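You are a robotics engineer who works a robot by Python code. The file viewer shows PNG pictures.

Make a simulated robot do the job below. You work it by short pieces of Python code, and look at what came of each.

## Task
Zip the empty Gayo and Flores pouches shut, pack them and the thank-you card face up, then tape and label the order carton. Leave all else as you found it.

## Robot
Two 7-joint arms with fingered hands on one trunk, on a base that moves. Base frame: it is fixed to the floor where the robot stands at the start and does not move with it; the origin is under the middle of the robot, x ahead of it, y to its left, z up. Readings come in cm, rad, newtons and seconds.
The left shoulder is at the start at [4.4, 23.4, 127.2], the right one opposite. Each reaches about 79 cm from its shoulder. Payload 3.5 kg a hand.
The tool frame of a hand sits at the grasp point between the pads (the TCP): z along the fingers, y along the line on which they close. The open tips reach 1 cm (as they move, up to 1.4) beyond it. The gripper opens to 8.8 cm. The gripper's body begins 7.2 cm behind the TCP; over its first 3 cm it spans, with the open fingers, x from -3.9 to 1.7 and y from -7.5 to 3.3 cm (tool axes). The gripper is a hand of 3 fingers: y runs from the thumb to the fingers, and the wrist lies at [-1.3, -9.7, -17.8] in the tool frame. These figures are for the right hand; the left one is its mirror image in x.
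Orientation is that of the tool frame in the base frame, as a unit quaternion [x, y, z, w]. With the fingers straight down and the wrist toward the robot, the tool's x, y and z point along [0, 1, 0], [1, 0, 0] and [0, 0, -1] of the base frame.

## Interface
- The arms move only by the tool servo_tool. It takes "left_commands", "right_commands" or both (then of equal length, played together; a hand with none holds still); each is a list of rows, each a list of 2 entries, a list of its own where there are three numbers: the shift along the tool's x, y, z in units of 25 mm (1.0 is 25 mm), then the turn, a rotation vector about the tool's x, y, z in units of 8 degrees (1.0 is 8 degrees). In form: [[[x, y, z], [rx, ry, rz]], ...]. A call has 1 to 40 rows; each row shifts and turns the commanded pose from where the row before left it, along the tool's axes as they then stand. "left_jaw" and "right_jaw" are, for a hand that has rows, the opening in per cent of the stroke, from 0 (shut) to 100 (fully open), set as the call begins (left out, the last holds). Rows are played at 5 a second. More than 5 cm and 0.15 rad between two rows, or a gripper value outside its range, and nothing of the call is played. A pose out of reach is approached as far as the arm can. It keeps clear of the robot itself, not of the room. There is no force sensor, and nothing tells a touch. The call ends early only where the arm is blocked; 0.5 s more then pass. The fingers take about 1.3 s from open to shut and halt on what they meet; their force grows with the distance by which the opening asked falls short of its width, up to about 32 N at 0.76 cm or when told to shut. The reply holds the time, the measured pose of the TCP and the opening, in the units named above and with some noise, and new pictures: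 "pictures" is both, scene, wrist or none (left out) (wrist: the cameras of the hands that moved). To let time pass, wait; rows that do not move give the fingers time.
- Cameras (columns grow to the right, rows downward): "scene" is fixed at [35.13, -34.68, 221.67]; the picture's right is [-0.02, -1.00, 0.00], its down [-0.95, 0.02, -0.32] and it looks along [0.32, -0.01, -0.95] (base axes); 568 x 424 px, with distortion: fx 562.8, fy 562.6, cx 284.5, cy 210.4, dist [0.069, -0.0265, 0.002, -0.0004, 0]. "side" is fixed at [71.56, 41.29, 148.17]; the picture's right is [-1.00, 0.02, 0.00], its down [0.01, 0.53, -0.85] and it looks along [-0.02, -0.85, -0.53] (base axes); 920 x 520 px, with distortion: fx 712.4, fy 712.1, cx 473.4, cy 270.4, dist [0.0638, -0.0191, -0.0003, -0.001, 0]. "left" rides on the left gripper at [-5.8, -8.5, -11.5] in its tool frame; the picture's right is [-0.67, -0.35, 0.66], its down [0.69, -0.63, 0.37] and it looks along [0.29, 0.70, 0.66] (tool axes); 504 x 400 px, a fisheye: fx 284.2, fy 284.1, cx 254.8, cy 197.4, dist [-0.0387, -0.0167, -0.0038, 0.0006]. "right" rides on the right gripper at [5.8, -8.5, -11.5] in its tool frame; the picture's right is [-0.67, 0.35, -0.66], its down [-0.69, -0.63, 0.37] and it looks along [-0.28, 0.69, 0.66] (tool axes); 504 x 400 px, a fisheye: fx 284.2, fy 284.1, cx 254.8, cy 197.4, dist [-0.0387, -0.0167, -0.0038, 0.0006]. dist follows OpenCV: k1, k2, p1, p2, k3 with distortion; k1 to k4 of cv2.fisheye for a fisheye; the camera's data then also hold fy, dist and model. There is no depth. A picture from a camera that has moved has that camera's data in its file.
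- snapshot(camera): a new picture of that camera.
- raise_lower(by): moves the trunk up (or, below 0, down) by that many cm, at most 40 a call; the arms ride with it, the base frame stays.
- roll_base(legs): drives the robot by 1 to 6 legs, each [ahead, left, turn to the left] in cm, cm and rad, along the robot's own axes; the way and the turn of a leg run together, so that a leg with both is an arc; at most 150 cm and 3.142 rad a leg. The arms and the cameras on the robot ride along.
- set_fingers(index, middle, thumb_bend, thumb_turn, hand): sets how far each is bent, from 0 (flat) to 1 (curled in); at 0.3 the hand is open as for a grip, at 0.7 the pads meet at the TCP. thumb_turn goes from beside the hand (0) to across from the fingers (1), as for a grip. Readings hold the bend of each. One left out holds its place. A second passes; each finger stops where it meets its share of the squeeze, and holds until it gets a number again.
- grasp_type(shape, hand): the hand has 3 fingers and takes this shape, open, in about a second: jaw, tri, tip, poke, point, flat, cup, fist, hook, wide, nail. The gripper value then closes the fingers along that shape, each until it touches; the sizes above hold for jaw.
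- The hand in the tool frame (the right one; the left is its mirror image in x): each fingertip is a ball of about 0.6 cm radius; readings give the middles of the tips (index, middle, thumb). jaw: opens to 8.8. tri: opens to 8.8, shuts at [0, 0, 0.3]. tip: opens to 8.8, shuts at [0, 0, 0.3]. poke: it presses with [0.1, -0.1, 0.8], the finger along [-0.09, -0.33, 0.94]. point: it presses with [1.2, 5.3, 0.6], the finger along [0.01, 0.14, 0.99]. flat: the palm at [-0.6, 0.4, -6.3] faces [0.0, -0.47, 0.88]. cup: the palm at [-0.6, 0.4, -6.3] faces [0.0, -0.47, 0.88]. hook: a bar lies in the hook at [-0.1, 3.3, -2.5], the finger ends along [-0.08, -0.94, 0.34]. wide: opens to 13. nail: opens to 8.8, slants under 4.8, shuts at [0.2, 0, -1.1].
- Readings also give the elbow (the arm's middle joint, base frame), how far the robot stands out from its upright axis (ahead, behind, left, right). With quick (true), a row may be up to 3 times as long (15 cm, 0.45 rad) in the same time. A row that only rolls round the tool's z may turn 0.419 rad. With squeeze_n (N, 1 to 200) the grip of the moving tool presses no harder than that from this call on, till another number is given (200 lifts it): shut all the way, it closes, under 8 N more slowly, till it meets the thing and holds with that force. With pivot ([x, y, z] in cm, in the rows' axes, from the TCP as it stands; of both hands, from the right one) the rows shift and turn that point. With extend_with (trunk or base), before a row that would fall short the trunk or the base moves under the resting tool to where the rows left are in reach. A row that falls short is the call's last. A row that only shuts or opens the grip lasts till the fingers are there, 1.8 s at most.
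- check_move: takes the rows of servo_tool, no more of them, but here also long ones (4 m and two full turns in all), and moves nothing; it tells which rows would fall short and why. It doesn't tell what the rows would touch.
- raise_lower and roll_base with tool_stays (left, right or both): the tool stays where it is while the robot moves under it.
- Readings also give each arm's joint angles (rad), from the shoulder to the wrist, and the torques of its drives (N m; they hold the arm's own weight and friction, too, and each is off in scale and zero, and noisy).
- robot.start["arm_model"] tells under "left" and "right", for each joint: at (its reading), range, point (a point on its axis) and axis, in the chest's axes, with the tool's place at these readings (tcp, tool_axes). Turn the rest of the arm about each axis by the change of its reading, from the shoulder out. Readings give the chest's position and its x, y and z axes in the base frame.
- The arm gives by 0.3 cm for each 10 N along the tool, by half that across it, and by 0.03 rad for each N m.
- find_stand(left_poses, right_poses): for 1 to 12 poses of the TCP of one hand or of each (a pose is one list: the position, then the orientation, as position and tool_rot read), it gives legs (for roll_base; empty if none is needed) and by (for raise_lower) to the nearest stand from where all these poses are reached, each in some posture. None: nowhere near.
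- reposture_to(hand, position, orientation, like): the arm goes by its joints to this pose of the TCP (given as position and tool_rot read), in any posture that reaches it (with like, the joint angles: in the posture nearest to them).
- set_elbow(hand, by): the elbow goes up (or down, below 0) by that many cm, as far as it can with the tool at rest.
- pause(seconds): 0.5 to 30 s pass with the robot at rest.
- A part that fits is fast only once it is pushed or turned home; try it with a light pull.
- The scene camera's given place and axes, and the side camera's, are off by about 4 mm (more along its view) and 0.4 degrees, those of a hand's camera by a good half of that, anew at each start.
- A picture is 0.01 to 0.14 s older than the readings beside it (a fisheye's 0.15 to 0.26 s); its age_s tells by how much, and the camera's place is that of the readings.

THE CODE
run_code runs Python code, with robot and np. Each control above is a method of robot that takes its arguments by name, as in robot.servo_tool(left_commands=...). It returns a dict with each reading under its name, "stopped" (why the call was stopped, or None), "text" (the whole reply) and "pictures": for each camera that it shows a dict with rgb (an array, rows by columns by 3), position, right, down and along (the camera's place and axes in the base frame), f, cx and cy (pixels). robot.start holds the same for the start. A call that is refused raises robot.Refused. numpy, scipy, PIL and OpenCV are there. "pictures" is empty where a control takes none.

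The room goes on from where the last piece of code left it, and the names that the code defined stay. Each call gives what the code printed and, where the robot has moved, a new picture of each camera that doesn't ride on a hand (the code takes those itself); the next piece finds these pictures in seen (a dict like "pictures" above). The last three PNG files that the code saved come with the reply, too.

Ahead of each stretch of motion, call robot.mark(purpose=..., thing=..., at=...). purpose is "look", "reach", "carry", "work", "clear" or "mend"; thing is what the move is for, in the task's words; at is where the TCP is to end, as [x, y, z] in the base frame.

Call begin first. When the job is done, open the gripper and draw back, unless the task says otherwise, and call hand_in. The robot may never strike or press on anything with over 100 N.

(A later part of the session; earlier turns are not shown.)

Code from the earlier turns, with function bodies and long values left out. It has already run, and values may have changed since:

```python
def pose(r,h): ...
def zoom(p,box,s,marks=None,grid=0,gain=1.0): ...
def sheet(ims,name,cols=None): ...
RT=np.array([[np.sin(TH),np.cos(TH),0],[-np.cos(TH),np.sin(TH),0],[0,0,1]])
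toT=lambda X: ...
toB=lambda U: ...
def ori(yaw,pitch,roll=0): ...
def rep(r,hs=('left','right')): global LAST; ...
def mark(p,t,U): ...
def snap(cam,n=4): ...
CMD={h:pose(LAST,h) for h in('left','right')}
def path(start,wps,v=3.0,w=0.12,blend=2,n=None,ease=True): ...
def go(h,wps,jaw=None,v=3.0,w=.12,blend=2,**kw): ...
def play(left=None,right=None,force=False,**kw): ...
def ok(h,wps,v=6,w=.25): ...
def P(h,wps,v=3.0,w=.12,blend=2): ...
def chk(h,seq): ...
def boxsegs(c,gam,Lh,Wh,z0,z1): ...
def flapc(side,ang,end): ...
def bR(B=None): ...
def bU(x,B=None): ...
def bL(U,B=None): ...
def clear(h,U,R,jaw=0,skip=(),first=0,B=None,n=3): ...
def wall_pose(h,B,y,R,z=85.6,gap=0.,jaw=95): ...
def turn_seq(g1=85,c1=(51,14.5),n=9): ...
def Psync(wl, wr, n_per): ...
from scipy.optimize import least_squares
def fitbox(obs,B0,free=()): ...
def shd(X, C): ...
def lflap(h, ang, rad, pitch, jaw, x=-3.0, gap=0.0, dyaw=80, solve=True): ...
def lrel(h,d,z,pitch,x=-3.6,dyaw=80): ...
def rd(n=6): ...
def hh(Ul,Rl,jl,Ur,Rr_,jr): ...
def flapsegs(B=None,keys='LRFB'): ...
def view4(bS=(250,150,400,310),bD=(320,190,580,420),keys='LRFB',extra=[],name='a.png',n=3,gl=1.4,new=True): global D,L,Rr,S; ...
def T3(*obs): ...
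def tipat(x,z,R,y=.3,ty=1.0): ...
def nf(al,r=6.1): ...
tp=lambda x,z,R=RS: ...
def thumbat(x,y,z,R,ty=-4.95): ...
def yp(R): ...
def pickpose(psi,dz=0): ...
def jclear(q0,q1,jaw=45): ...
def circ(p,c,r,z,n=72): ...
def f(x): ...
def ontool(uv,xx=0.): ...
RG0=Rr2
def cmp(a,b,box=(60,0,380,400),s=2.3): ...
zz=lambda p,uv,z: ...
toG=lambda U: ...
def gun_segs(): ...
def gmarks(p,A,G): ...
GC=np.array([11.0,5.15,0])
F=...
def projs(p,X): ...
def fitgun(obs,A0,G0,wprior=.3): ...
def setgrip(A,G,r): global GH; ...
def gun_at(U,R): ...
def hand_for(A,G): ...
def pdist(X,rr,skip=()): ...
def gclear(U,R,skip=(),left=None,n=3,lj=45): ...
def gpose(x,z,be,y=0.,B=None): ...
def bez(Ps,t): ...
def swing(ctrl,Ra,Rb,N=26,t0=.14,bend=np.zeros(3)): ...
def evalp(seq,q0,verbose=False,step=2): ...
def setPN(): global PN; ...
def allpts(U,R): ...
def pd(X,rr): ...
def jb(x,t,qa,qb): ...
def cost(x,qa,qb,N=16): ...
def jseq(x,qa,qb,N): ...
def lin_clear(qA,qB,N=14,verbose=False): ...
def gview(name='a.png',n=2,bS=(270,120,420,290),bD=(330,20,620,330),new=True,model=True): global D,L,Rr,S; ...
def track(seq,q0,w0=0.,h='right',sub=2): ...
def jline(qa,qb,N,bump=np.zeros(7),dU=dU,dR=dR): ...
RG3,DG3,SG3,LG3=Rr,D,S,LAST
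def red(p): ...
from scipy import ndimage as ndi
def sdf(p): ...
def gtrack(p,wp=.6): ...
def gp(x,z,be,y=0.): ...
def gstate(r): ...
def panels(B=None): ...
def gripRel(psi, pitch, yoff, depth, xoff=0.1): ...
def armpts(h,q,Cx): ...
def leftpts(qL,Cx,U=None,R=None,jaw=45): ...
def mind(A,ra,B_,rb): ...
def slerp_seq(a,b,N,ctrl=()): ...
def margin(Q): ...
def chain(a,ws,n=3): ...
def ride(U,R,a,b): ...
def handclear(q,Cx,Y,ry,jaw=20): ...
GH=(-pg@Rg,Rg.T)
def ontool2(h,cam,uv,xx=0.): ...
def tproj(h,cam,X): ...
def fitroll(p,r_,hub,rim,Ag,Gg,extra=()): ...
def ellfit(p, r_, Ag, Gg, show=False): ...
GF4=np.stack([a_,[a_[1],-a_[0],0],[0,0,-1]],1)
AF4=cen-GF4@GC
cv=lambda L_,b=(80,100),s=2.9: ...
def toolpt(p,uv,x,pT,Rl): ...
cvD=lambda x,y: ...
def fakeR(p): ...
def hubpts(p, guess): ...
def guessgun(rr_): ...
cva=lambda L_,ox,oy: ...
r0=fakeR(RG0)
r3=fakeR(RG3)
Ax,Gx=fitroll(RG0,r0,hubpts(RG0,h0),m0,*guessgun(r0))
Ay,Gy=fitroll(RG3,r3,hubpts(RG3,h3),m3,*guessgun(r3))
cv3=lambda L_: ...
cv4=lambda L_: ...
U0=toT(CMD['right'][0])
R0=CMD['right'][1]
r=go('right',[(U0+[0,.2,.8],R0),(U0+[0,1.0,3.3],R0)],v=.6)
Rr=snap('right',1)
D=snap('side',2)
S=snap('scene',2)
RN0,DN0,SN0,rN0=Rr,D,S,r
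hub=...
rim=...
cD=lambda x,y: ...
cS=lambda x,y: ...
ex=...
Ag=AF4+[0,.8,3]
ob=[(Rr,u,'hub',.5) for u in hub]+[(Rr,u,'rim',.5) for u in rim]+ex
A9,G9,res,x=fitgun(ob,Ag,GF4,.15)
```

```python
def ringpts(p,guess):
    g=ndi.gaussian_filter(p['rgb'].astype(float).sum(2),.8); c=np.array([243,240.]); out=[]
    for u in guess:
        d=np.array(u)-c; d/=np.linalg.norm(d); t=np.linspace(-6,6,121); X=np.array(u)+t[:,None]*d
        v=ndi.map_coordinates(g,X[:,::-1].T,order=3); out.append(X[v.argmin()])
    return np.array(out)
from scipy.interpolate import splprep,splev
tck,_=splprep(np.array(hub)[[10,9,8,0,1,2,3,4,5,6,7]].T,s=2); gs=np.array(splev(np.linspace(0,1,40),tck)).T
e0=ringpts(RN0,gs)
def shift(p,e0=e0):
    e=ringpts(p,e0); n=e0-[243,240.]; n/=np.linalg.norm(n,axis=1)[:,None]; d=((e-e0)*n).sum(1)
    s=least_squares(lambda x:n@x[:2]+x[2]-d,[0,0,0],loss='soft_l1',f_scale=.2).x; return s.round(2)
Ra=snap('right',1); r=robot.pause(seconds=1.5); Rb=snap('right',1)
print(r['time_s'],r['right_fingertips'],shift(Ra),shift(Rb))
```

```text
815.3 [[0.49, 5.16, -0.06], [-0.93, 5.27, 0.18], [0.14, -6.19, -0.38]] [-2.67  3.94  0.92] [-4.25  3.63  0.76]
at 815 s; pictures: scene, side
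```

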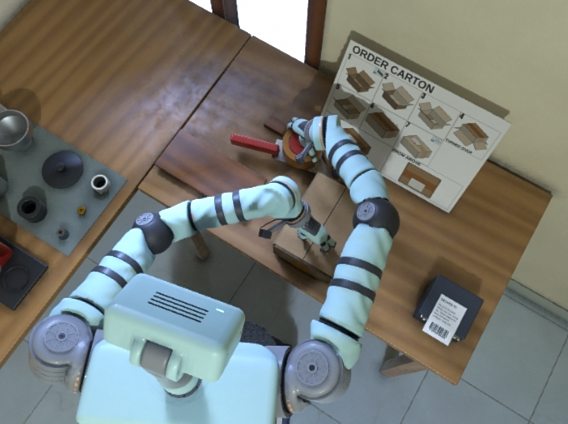

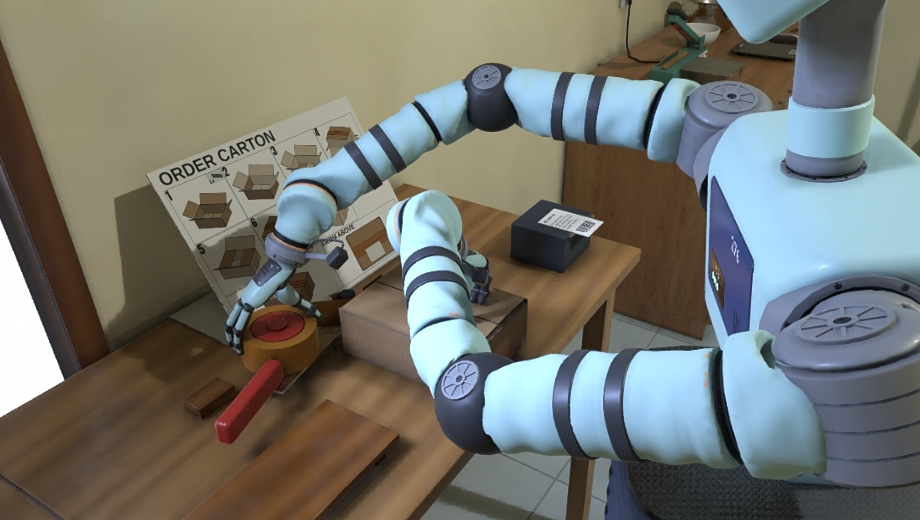

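```python
U1=toT(CMD['right'][0])
mark('mend','tape gun',U1+[-.6,0,-3.0])
r=go('right',[(U1+[-.6,0,-2.0],R0),(U1+[-.6,0,-3.0],R0,.5)],v=1.2); print(r['right_fingertips'])
Rr=snap('right',1); D=snap('side',2); print(shift(Rr))
sheet([zoom(Rr,(130,120,380,380),3.5,grid=10,gain=1.4),zoom(D,(210,270,360,420),6,grid=10,gain=1.3)],'a.png',2)
```

```text
t 817.4 stopped: None
  right tcp [31.65 31.94 83.9 ] z [ 0.11 -0.05 -0.99] y [-0.88  0.45 -0.12] w 10.18 bend [0.31, 0.28, 0.0, 0.98] 
     q [ 1.61  0.66 -1.89  0.9  -1.15  0.67  2.69] elb [ 58.  11. 115.]
   off right [-0.1   0.18  0.29] [-0.38 -0.91 -0.02]
[[0.49, 5.16, -0.06], [-0.93, 5.27, 0.18], [0.07, -6.28, -0.55]]
[-4.05  3.75  0.84]
at 818 s; pictures: scene, side, a.png
```

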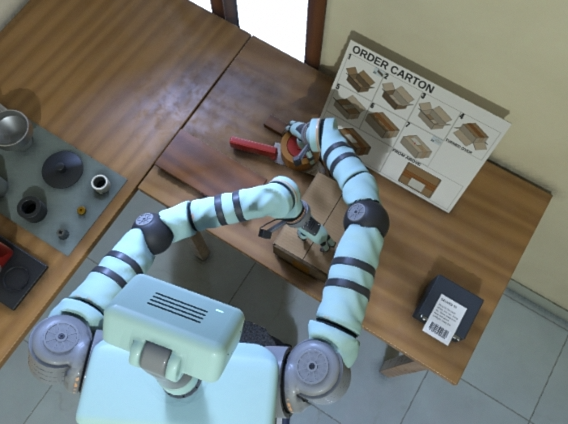

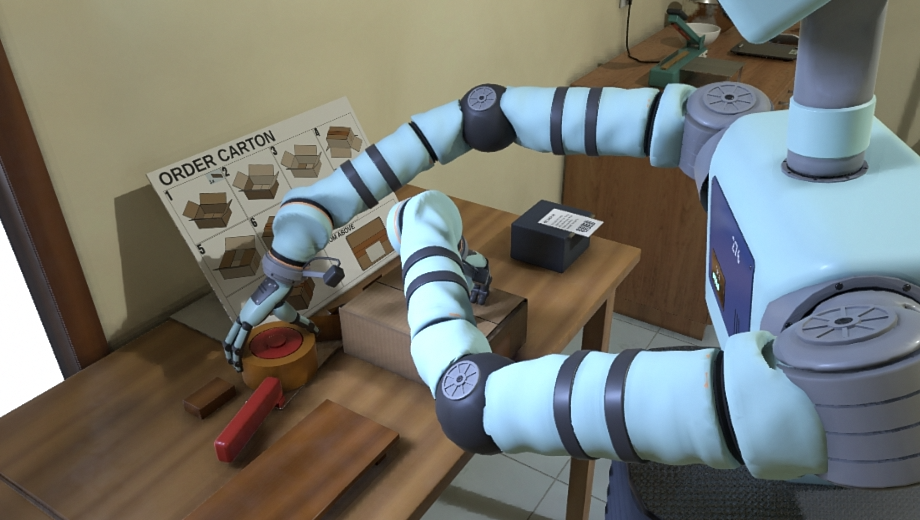

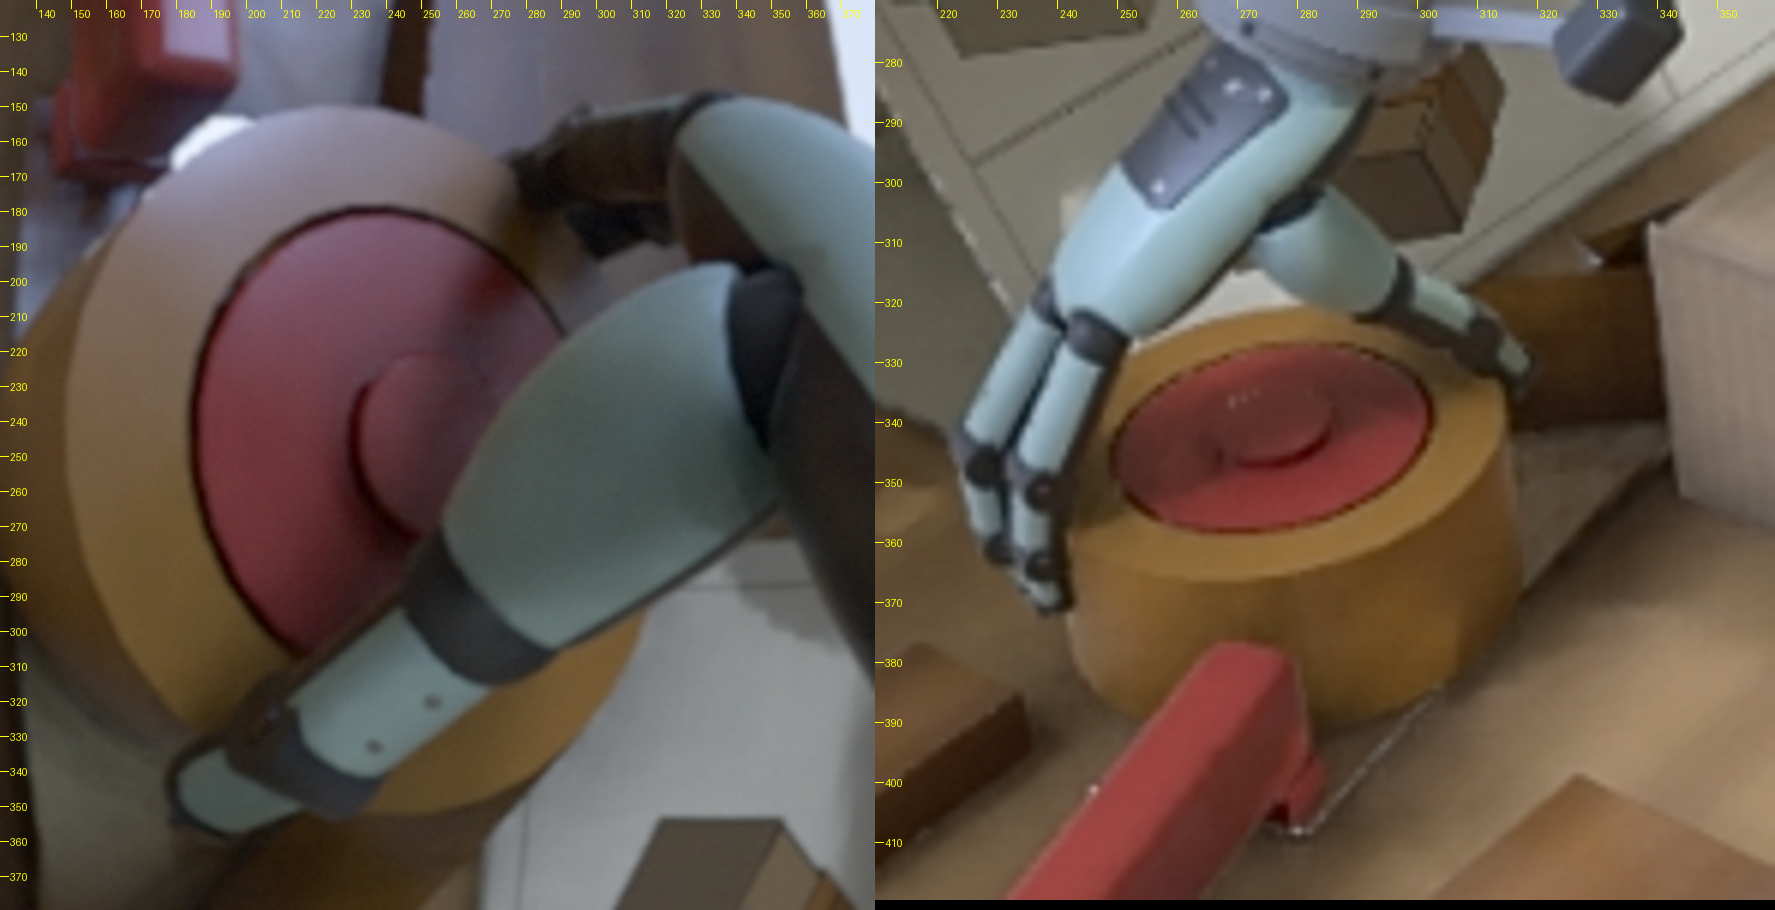

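```python
def gshow(name='a.png',n=1):
    global Rr,D
    Rr=snap('right',n); D=snap('side',2)
    sheet([zoom(Rr,(130,120,380,380),3.5,grid=10,gain=1.4),zoom(D,(210,270,360,420),6,grid=10,gain=1.3)],name,2)
U1=toT(CMD['right'][0]); mark('mend','tape gun',U1+[0,0,-.55])
r=play(right=[CMD['right']]*4,rj=0,squeeze_n=5); print(r['right_fingertips'])
r=go('right',[(U1+[.15,-.08,-.55],R0)],v=.15); print(r['right_fingertips'])
gshow()
```

```text
t 819.1 stopped: None
  right tcp [31.58 31.86 83.85] z [ 0.1  -0.05 -0.99] y [-0.88  0.45 -0.11] w 11.05 bend [0.27, 0.28, 0.0, 1.0] 
     q [ 1.61  0.66 -1.89  0.91 -1.16  0.66  2.7 ] elb [ 59.  12. 115.]
   off right [-0.17  0.1   0.24] [-0.17 -0.44 -0.12]
[[0.49, 5.58, -0.18], [-0.93, 5.43, -0.01], [-0.01, -6.59, -0.81]]
t 820.6 stopped: None
  right tcp [31.77 31.75 83.62] z [ 0.1  -0.05 -0.99] y [-0.88  0.45 -0.11] w 10.79 bend [0.26, 0.27, 0.0, 1.0] 
     q [ 1.61  0.67 -1.89  0.92 -1.16  0.65  2.71] elb [ 58.  12. 115.]
   off right [-0.13  0.07  0.56] [-0.07 -0.21 -0.12]
[[0.62, 5.7, -0.31], [-0.99, 5.51, 0.08], [-0.08, -6.35, -0.71]]
at 821 s; pictures: scene, side, a.png
```

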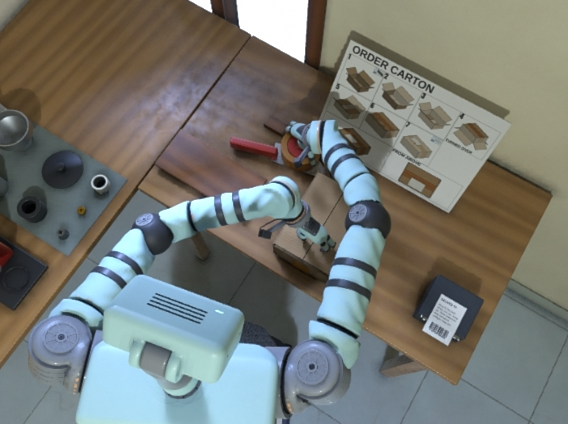

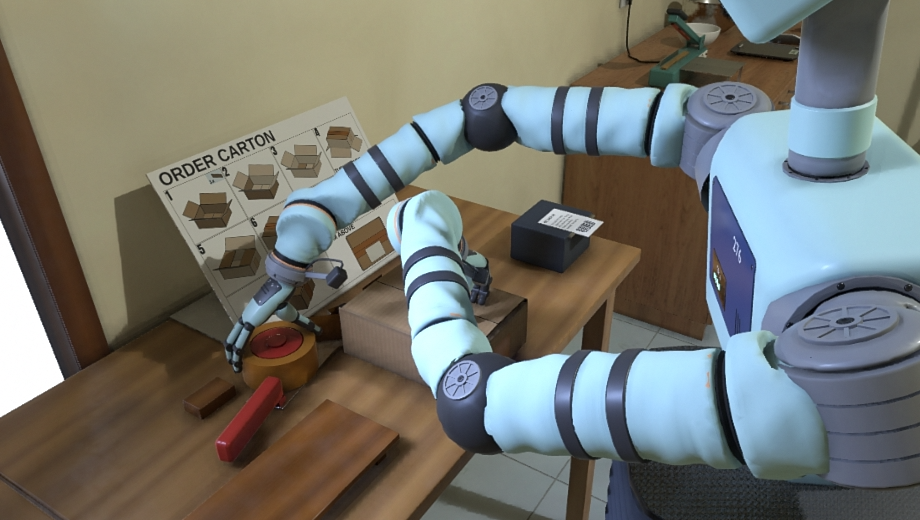

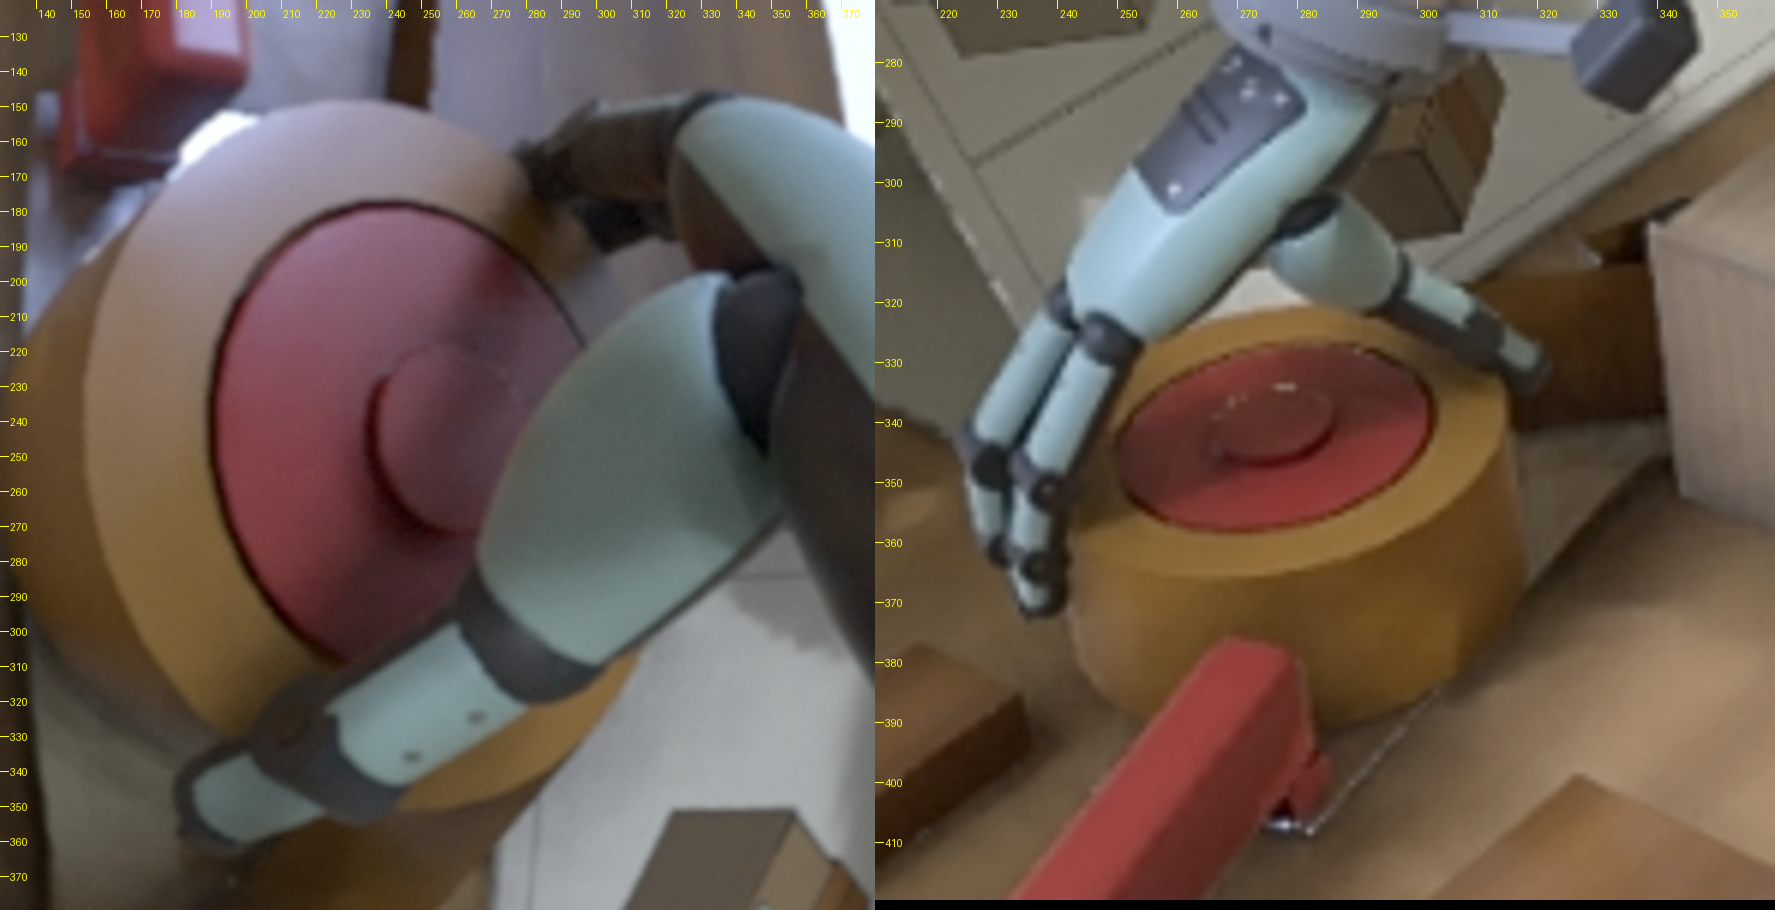

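```python
def autofit(p,r_,Ag,Gg,show=None):
    # refine by edge search round the projected hub and rim
    A,G=Ag,Gg; im=p['rgb'].astype(float); g=ndi.gaussian_filter(im.sum(2),.7)
    for it,wd in enumerate((9,4)):
        q=projs(p,A+F['hub'][::6]@G.T); c=q.mean(0); hub=[]
        for u in q:
            if u[1]>262-.75*(u[0]-245) and u[0]>215: continue       # hidden by the thumb
            d=u-c; d/=np.linalg.norm(d); t=np.linspace(-wd,wd,20*wd+1); X=u+t[:,None]*d; hub.append(X[ndi.map_coordinates(g,X[:,::-1].T,order=1).argmin()])
        q=projs(p,A+F['rim'][::6]@G.T); rim=[]
        for u in q:
            if not((u[1]<165 and 195<u[0]<265) or (u[1]>315 and 255<u[0]<305)): continue
            d=u-c; d/=np.linalg.norm(d); t=np.linspace(-wd,wd,20*wd+1); X=u+t[:,None]*d
            v=np.stack([ndi.map_coordinates(ndi.gaussian_filter(im[...,k],.8),X[:,::-1].T,order=1) for k in range(3)],1); e=np.linalg.norm(v[10:]-v[:-10],axis=1); rim.append(X[5+e.argmax()])
        if it==0: A,G,_,_=fitgun([(p,u,'hub') for u in hub]+[(p,u,'rim') for u in rim],Ag,Gg,.15)
    if show: zoom(p,(130,120,380,380),3.5,grid=10,gain=1.4,marks=hub+rim).save(show)
    return fitroll(p,r_,hub,rim,Ag,Gg)
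p_,R_=pose(r,'right'); Ag,Gg=gun_at(toT(p_),R_)
A10,G10=autofit(Rr,r,Ag,Gg,'b.png'); fc=A10+G10@(GC+[0,0,-2.35]); print(fc,G10[:,2])
print('first grip'); autofit(RG0,r0,Ax,Gx); autofit(RG3,r3,Ay,Gy); autofit(RN0,rN0,A9,G9)
Rn=ori(63,93); Rt=RT.T@Rn; Un=fc-Rt@np.array([-0.1,0.3,-2.05]); print(Un,toT(CMD['right'][0]),ok('right',[(Un,Rn)]))
```

```text
face centre [ 0.14 -0.56 -1.48] axis [0.04 0.07 1.  ] rim at thumb [ 0.16 -5.84 -1.08] at fingers [ 0.12  4.73 -1.87] rms 1.19
[32.06 31.45 85.15] [ 0.01 -0.05 -1.  ]
first grip
face centre [ 0.   -0.14 -1.7 ] axis [0.03 0.08 1.  ] rim at thumb [ 0.01 -5.42 -1.27] at fingers [-0.01  5.14 -2.13] rms 0.64
face centre [-0.2  -0.19 -1.48] axis [-0.03  0.09  0.99] rim at thumb [-0.22 -5.46 -0.99] at fingers [-0.19  5.09 -1.97] rms 1.58
face centre [ 0.17 -0.5  -1.49] axis [0.04 0.06 1.  ] rim at thumb [ 0.18 -5.79 -1.18] at fingers [ 0.16  4.79 -1.8 ] rms 1.49
[32.38 31.17 83.12] [31.9  31.68 83.06] (True, [1], 'every row is in reach')
at 823 s; pictures: scene, side, b.png
```

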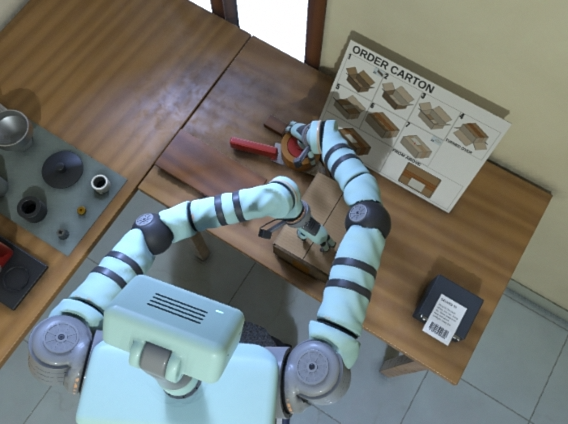

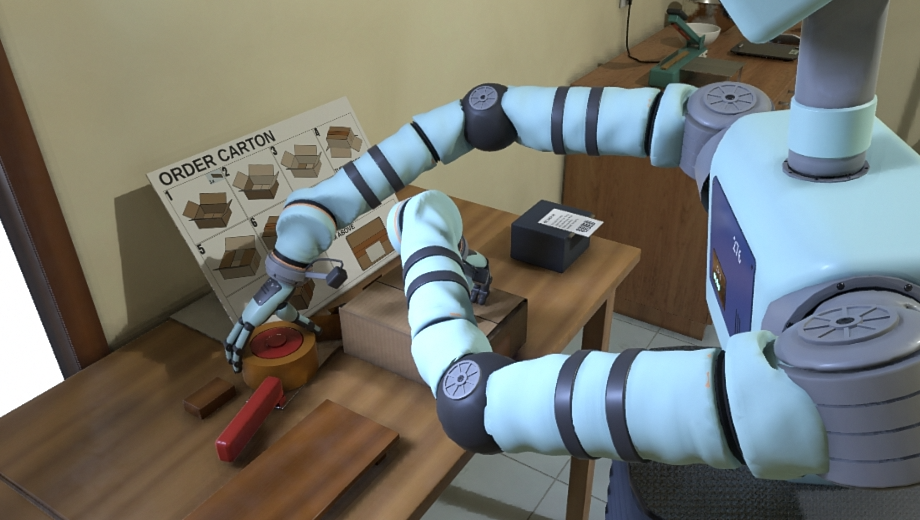

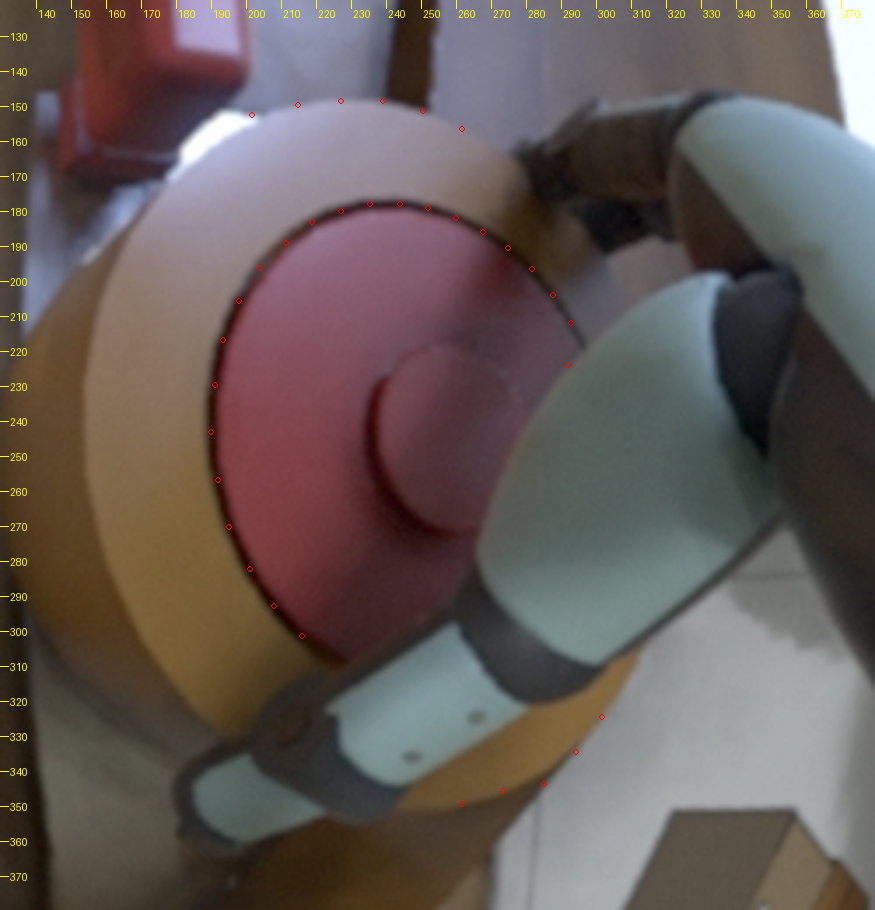

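```python
Rn=ori(63,94.5); Rt=RT.T@Rn; Un=fc-Rt@np.array([-0.05,0.55,-1.95])+[.1,-.08,0]
mark('mend','tape gun',Un)
Uu=toT(pose(r,'right')[0])+[0,0,.15]
ps=P('right',[(Uu,R0)],v=.3)+[]
ps+=[ps[-1]]*3; ps+=path(ps[-1],[(toB(Un+[0,0,.4]),Rn),(toB(Un),Rn)],.35,.1,0)
r=play(right=ps,rj=100,squeeze_n=200); print(r['right_fingertips'])
gshow()
A11,G11=autofit(Rr,r,A10,G10)
```

```text
t 827.6 stopped: None
  right tcp [32.73 30.99 83.15] z [ 0.07 -0.03 -1.  ] y [-0.89  0.46 -0.07] w 12.94 bend [0.11, 0.15, 0.0, 1.0] 
     q [ 1.62  0.73 -1.92  1.05 -1.18  0.54  2.8 ] elb [ 60.  12. 116.]
   off right [-0.04 -0.01 -0.1 ] [ 0.19  0.23 -0.16]
[[0.46, 7.21, -1.32], [-0.89, 7.1, -1.04], [0.02, -7.08, -1.32]]
face centre [-0.17  0.75 -2.  ] axis [0.02 0.05 1.  ] rim at thumb [-0.16 -4.54 -1.73] at fingers [-0.17  6.04 -2.27] rms 1.27
at 828 s; pictures: scene, side, a.png
```

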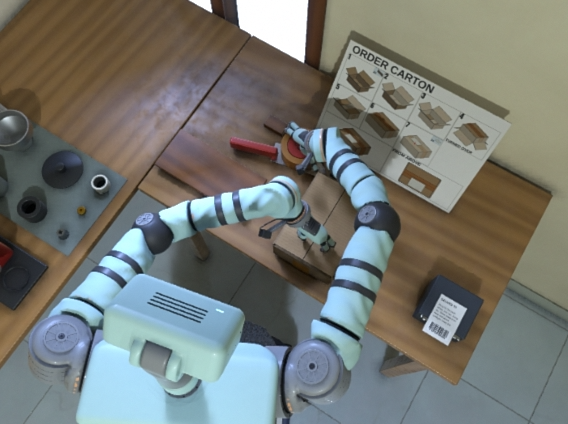

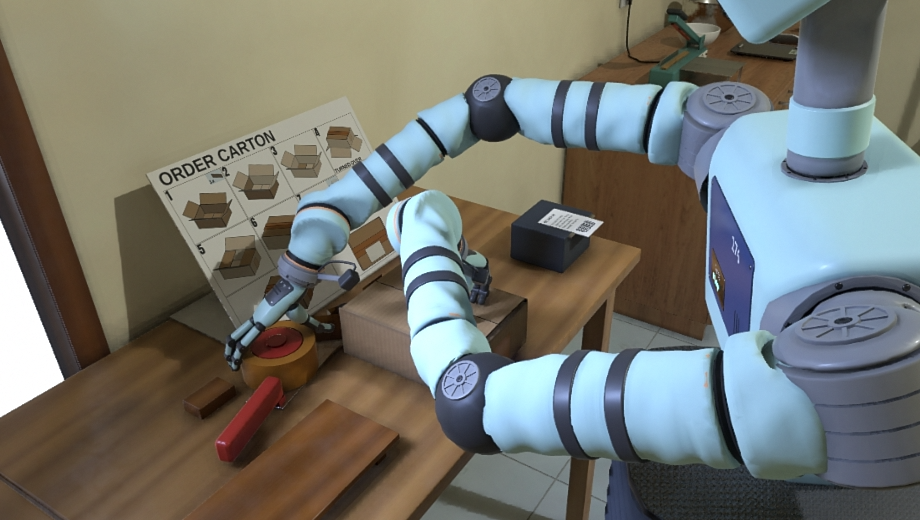

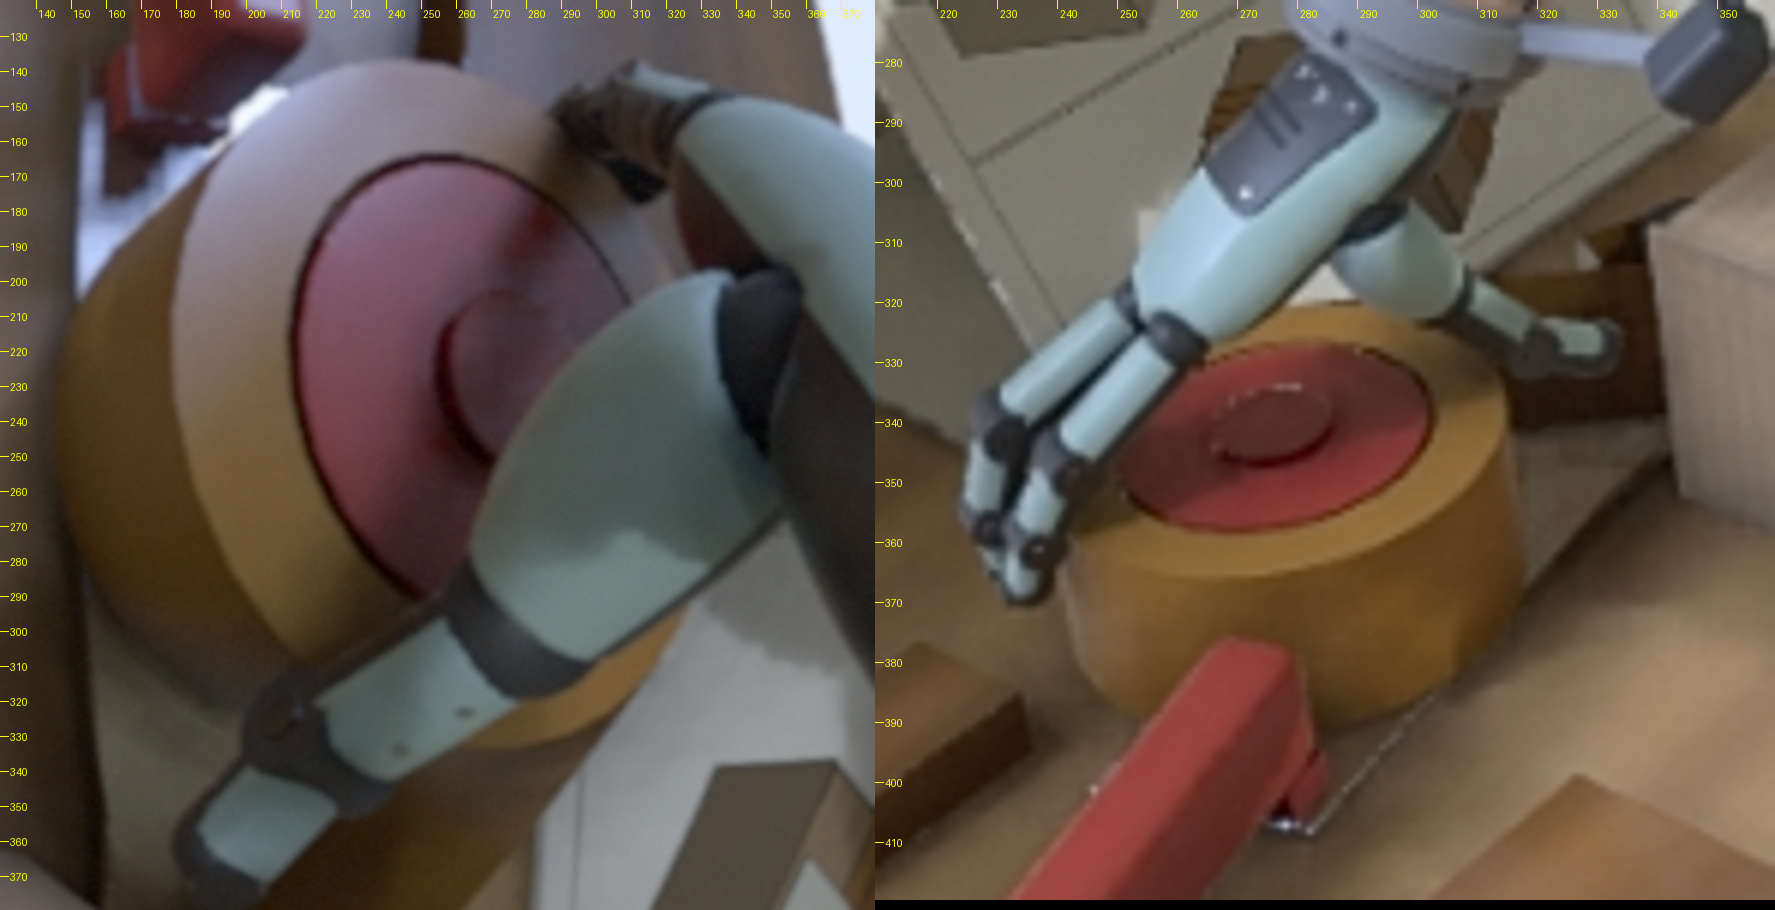

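```python
r=play(right=[CMD['right']],rj=0,squeeze_n=200); print(r['right_fingertips'])
for k in range(2):
    r=robot.pause(seconds=.6); print(r['time_s'],r['right_fingertips'],r['right_bend'],(pose(r,'right')[0]-CMD['right'][0])@RT)
LAST=r
gshow()
A12,G12=autofit(Rr,r,A11+[.4,-.2,0],G11)
```

```text
t 831.6 stopped: None
  right tcp [32.79 31.09 83.31] z [ 0.07 -0.03 -1.  ] y [-0.89  0.45 -0.08] w 12.21 bend [0.17, 0.2, 0.0, 1.0] 
     q [ 1.62  0.73 -1.92  1.04 -1.18  0.55  2.8 ] elb [ 60.  11. 116.]
   off right [0.03 0.09 0.06] [ 0.08 -0.    0.04]
[[0.48, 6.64, -1.04], [-1.0, 6.48, -0.75], [-0.03, -6.13, -0.58]]
832.3 [[0.65, 6.78, -0.95], [-1.03, 6.43, -0.6], [-0.02, -6.41, -0.68]] [0.17, 0.2, 0.0, 1.0] [0.04 0.09 0.02]
833.0 [[0.5, 6.79, -1.11], [-1.02, 6.56, -0.66], [-0.02, -6.41, -0.68]] [0.15, 0.2, 0.0, 1.0] [0.08 0.08 0.05]
face centre [-0.03  0.41 -1.94] axis [0.01 0.05 1.  ] rim at thumb [-0.03 -4.89 -1.68] at fingers [-0.03  5.7  -2.2 ] rms 1.18
at 833 s; pictures: scene, side, a.png
```

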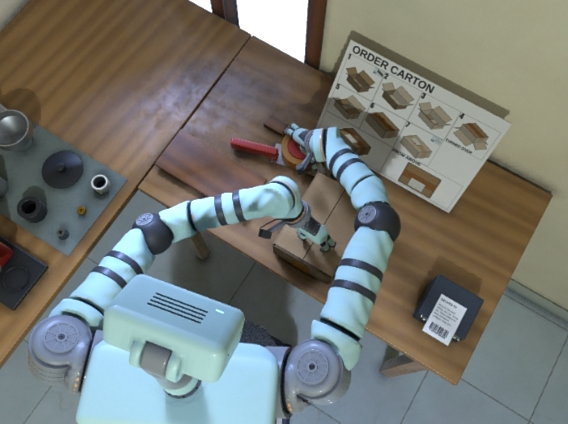

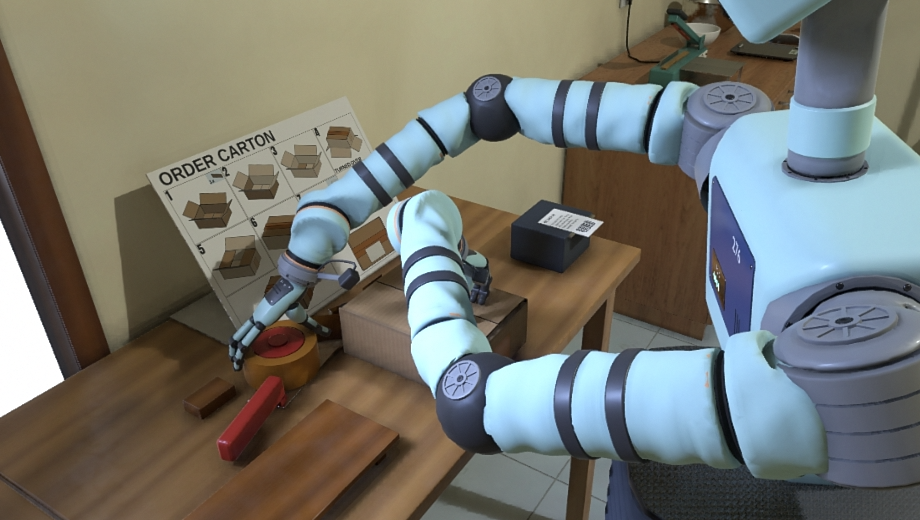

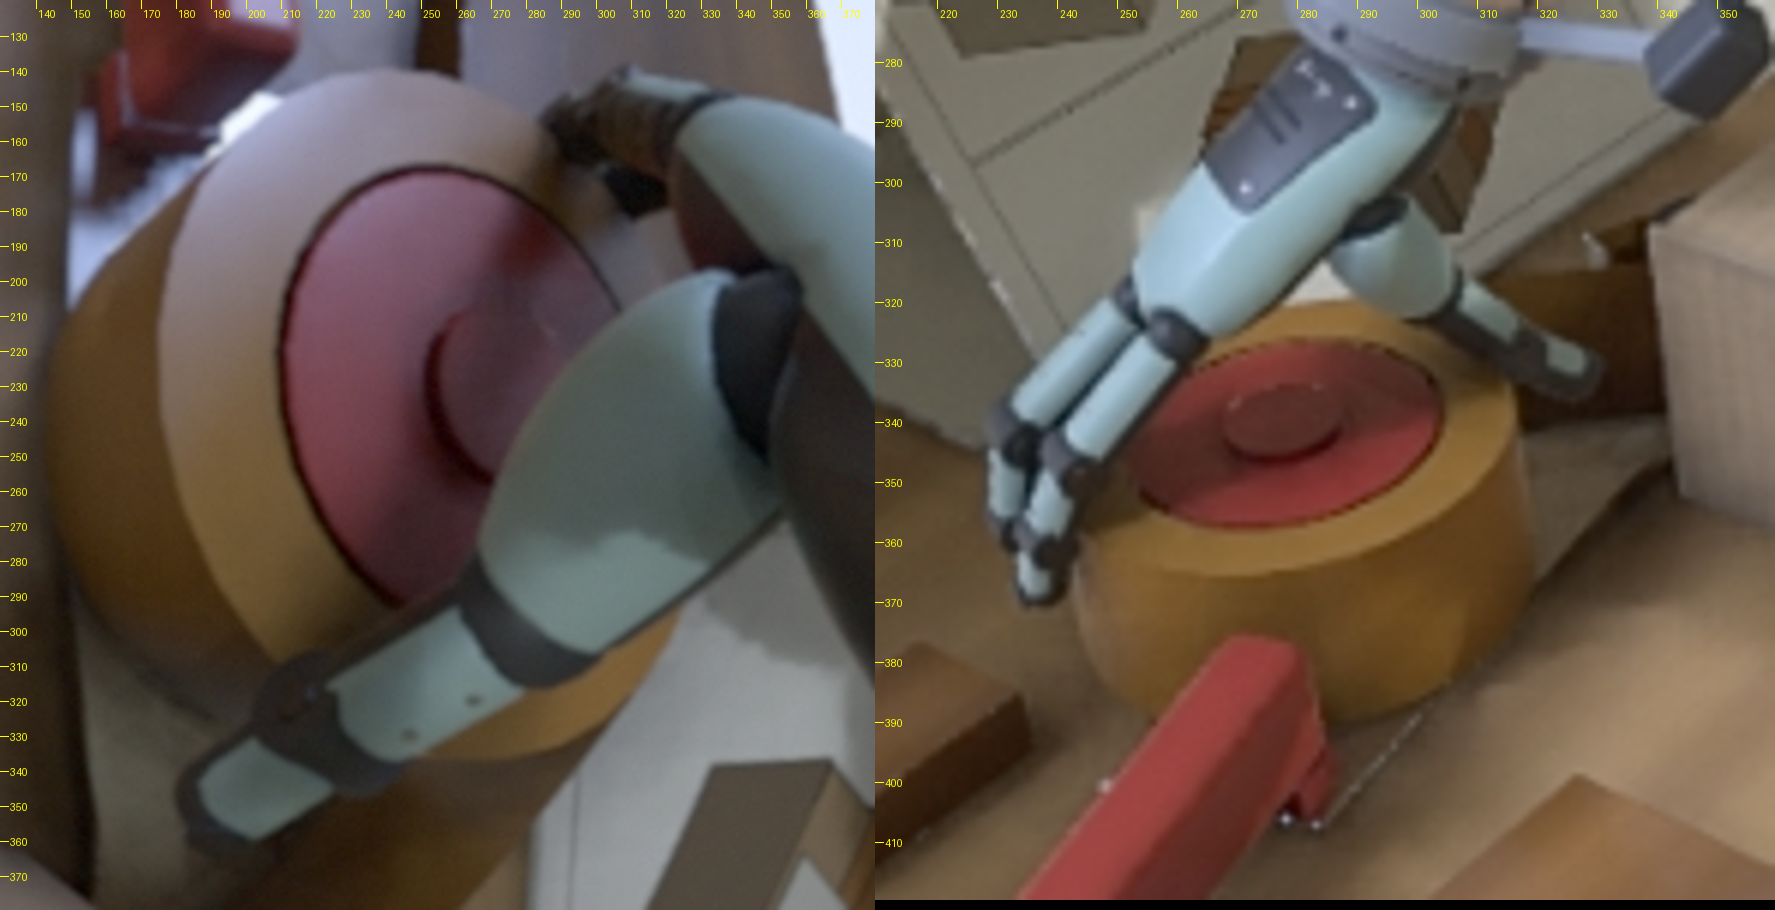

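```python
for nm in ('RP_','Rr2','RG1','RG2','RP2','Rq','RQ0','RQ1'):
    p=globals()[nm]; rr_=fakeR(p); print(nm,end=' '); autofit(p,rr_,*guessgun(rr_))
sheet([zoom(globals()[nm],(130,120,380,380),2.4,grid=20,gain=1.4) for nm in ('RP_','Rr2','RG0','RP2','Rq','RQ0')],'b.png',3)
```

```text
RP_ face centre [ 0.01  0.19 -1.94] axis [0.05 0.09 0.99] rim at thumb [ 0.03 -5.09 -1.49] at fingers [-0.01  5.47 -2.4 ] rms 1.24
Rr2 face centre [-0.05 -0.16 -1.78] axis [0.03 0.07 1.  ] rim at thumb [-0.04 -5.45 -1.39] at fingers [-0.06  5.13 -2.16] rms 0.82
RG1 face centre [-0.01 -0.23 -1.65] axis [0.03 0.07 1.  ] rim at thumb [ 0.   -5.52 -1.3 ] at fingers [-0.02  5.06 -2.01] rms 0.87
RG2 face centre [-0.16 -0.05 -1.78] axis [-0.15  0.16  0.98] rim at thumb [-0.29 -5.28 -0.96] at fingers [-0.03  5.19 -2.59] rms 2.19
RP2 face centre [-0.2   0.25 -1.97] axis [0.04 0.08 1.  ] rim at thumb [-0.18 -5.03 -1.54] at fingers [-0.22  5.53 -2.4 ] rms 0.98
Rq face centre [-0.1   0.27 -1.92] axis [0.05 0.08 0.99] rim at thumb [-0.08 -5.01 -1.49] at fingers [-0.12  5.55 -2.36] rms 0.64
RQ0 face centre [-0.15 -0.12 -1.73] axis [0.06 0.07 1.  ] rim at thumb [-0.13 -5.4  -1.34] at fingers [-0.18  5.17 -2.12] rms 0.58
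RQ1 face centre [-0.3  -0.2  -1.54] axis [-0.15  0.25  0.95] rim at thumb [-0.51 -5.33 -0.22] at fingers [-0.09  4.92 -2.87] rms 2.26
at 833 s; pictures: b.png
```

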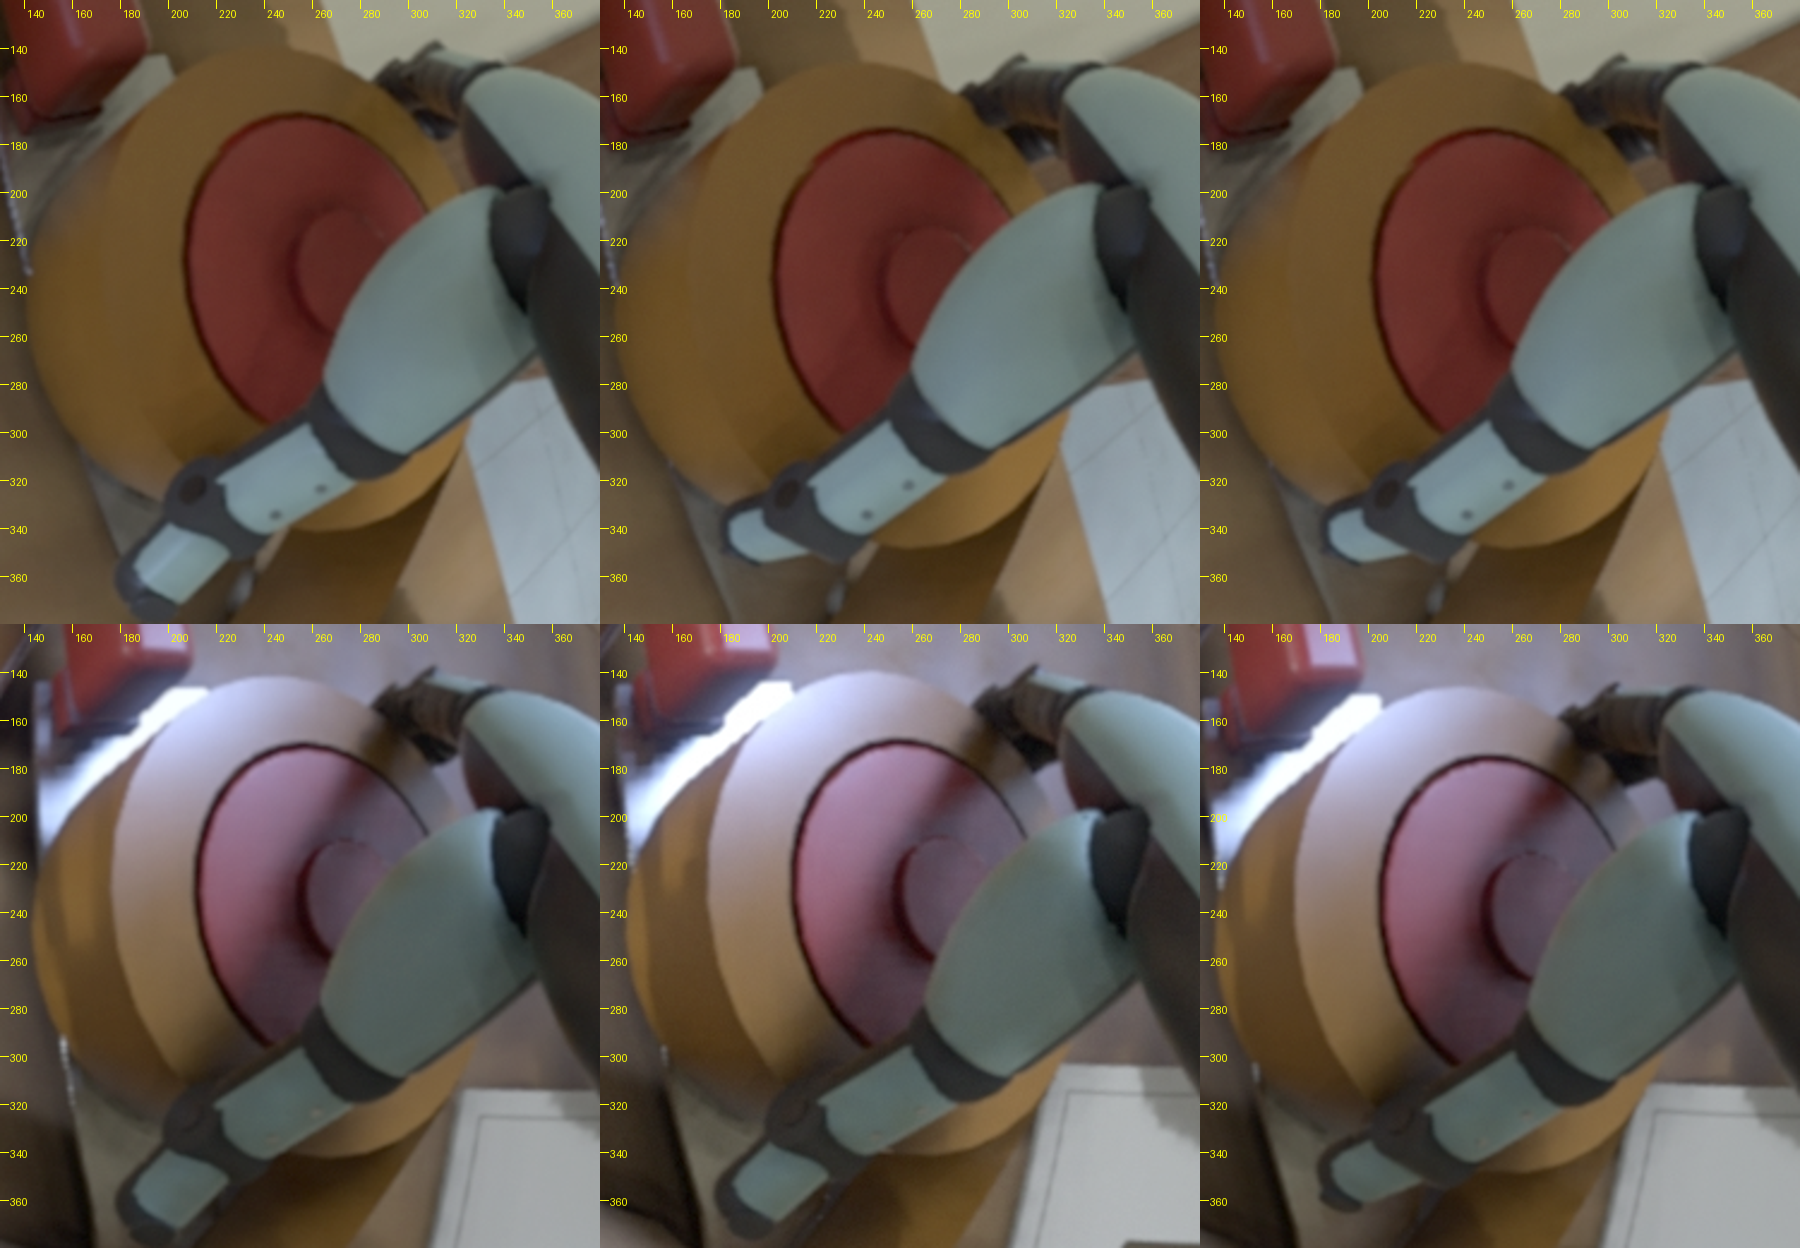

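```python
fc=A12+G12@(GC+[0,0,-2.35]); print(fc)
pm,Rm=pose(r,'right'); 
# same relative pose as before the first grip, by the same fit
Gt=(RT.T@Rm).T@G12[:,2]; print(Gt)
Rn=ori(63,96.3); Rt=RT.T@Rn; Un=fc-Rt@np.array([0.0,0.2,-1.96])+[.02,0,.03]
print(Un,toT(CMD['right'][0]))
mark('mend','tape gun',Un)
ps=[CMD['right']]*2; ps+=path(ps[-1],[(toB(Un),Rn)],.2,.02,0)+[(toB(Un),Rn)]
r=play(right=ps,rj=100,squeeze_n=200); print(r['right_fingertips'])
gshow()
A11,G11=autofit(Rr,r,A12,G12)
```

```text
[32.36 31.37 85.2 ]
[0.01 0.05 1.  ]
[32.75 31.18 83.3 ] [32.76 31.01 83.25]
t 835.8 stopped: None
  right tcp [32.84 31.16 83.24] z [ 0.09 -0.05 -0.99] y [-0.89  0.45 -0.11] w 12.76 bend [0.14, 0.17, 0.0, 1.0] 
     q [ 1.61  0.71 -1.91  1.   -1.17  0.6   2.75] elb [ 60.  12. 115.]
   off right [ 0.09 -0.02 -0.06] [0.16 0.19 0.2 ]
[[0.52, 6.93, -1.16], [-0.97, 6.86, -0.95], [0.14, -6.75, -1.11]]
face centre [ 0.03  0.44 -2.1 ] axis [0.04 0.06 1.  ] rim at thumb [ 0.04 -4.85 -1.81] at fingers [ 0.02  5.73 -2.39] rms 1.68
at 836 s; pictures: scene, side, a.png
```

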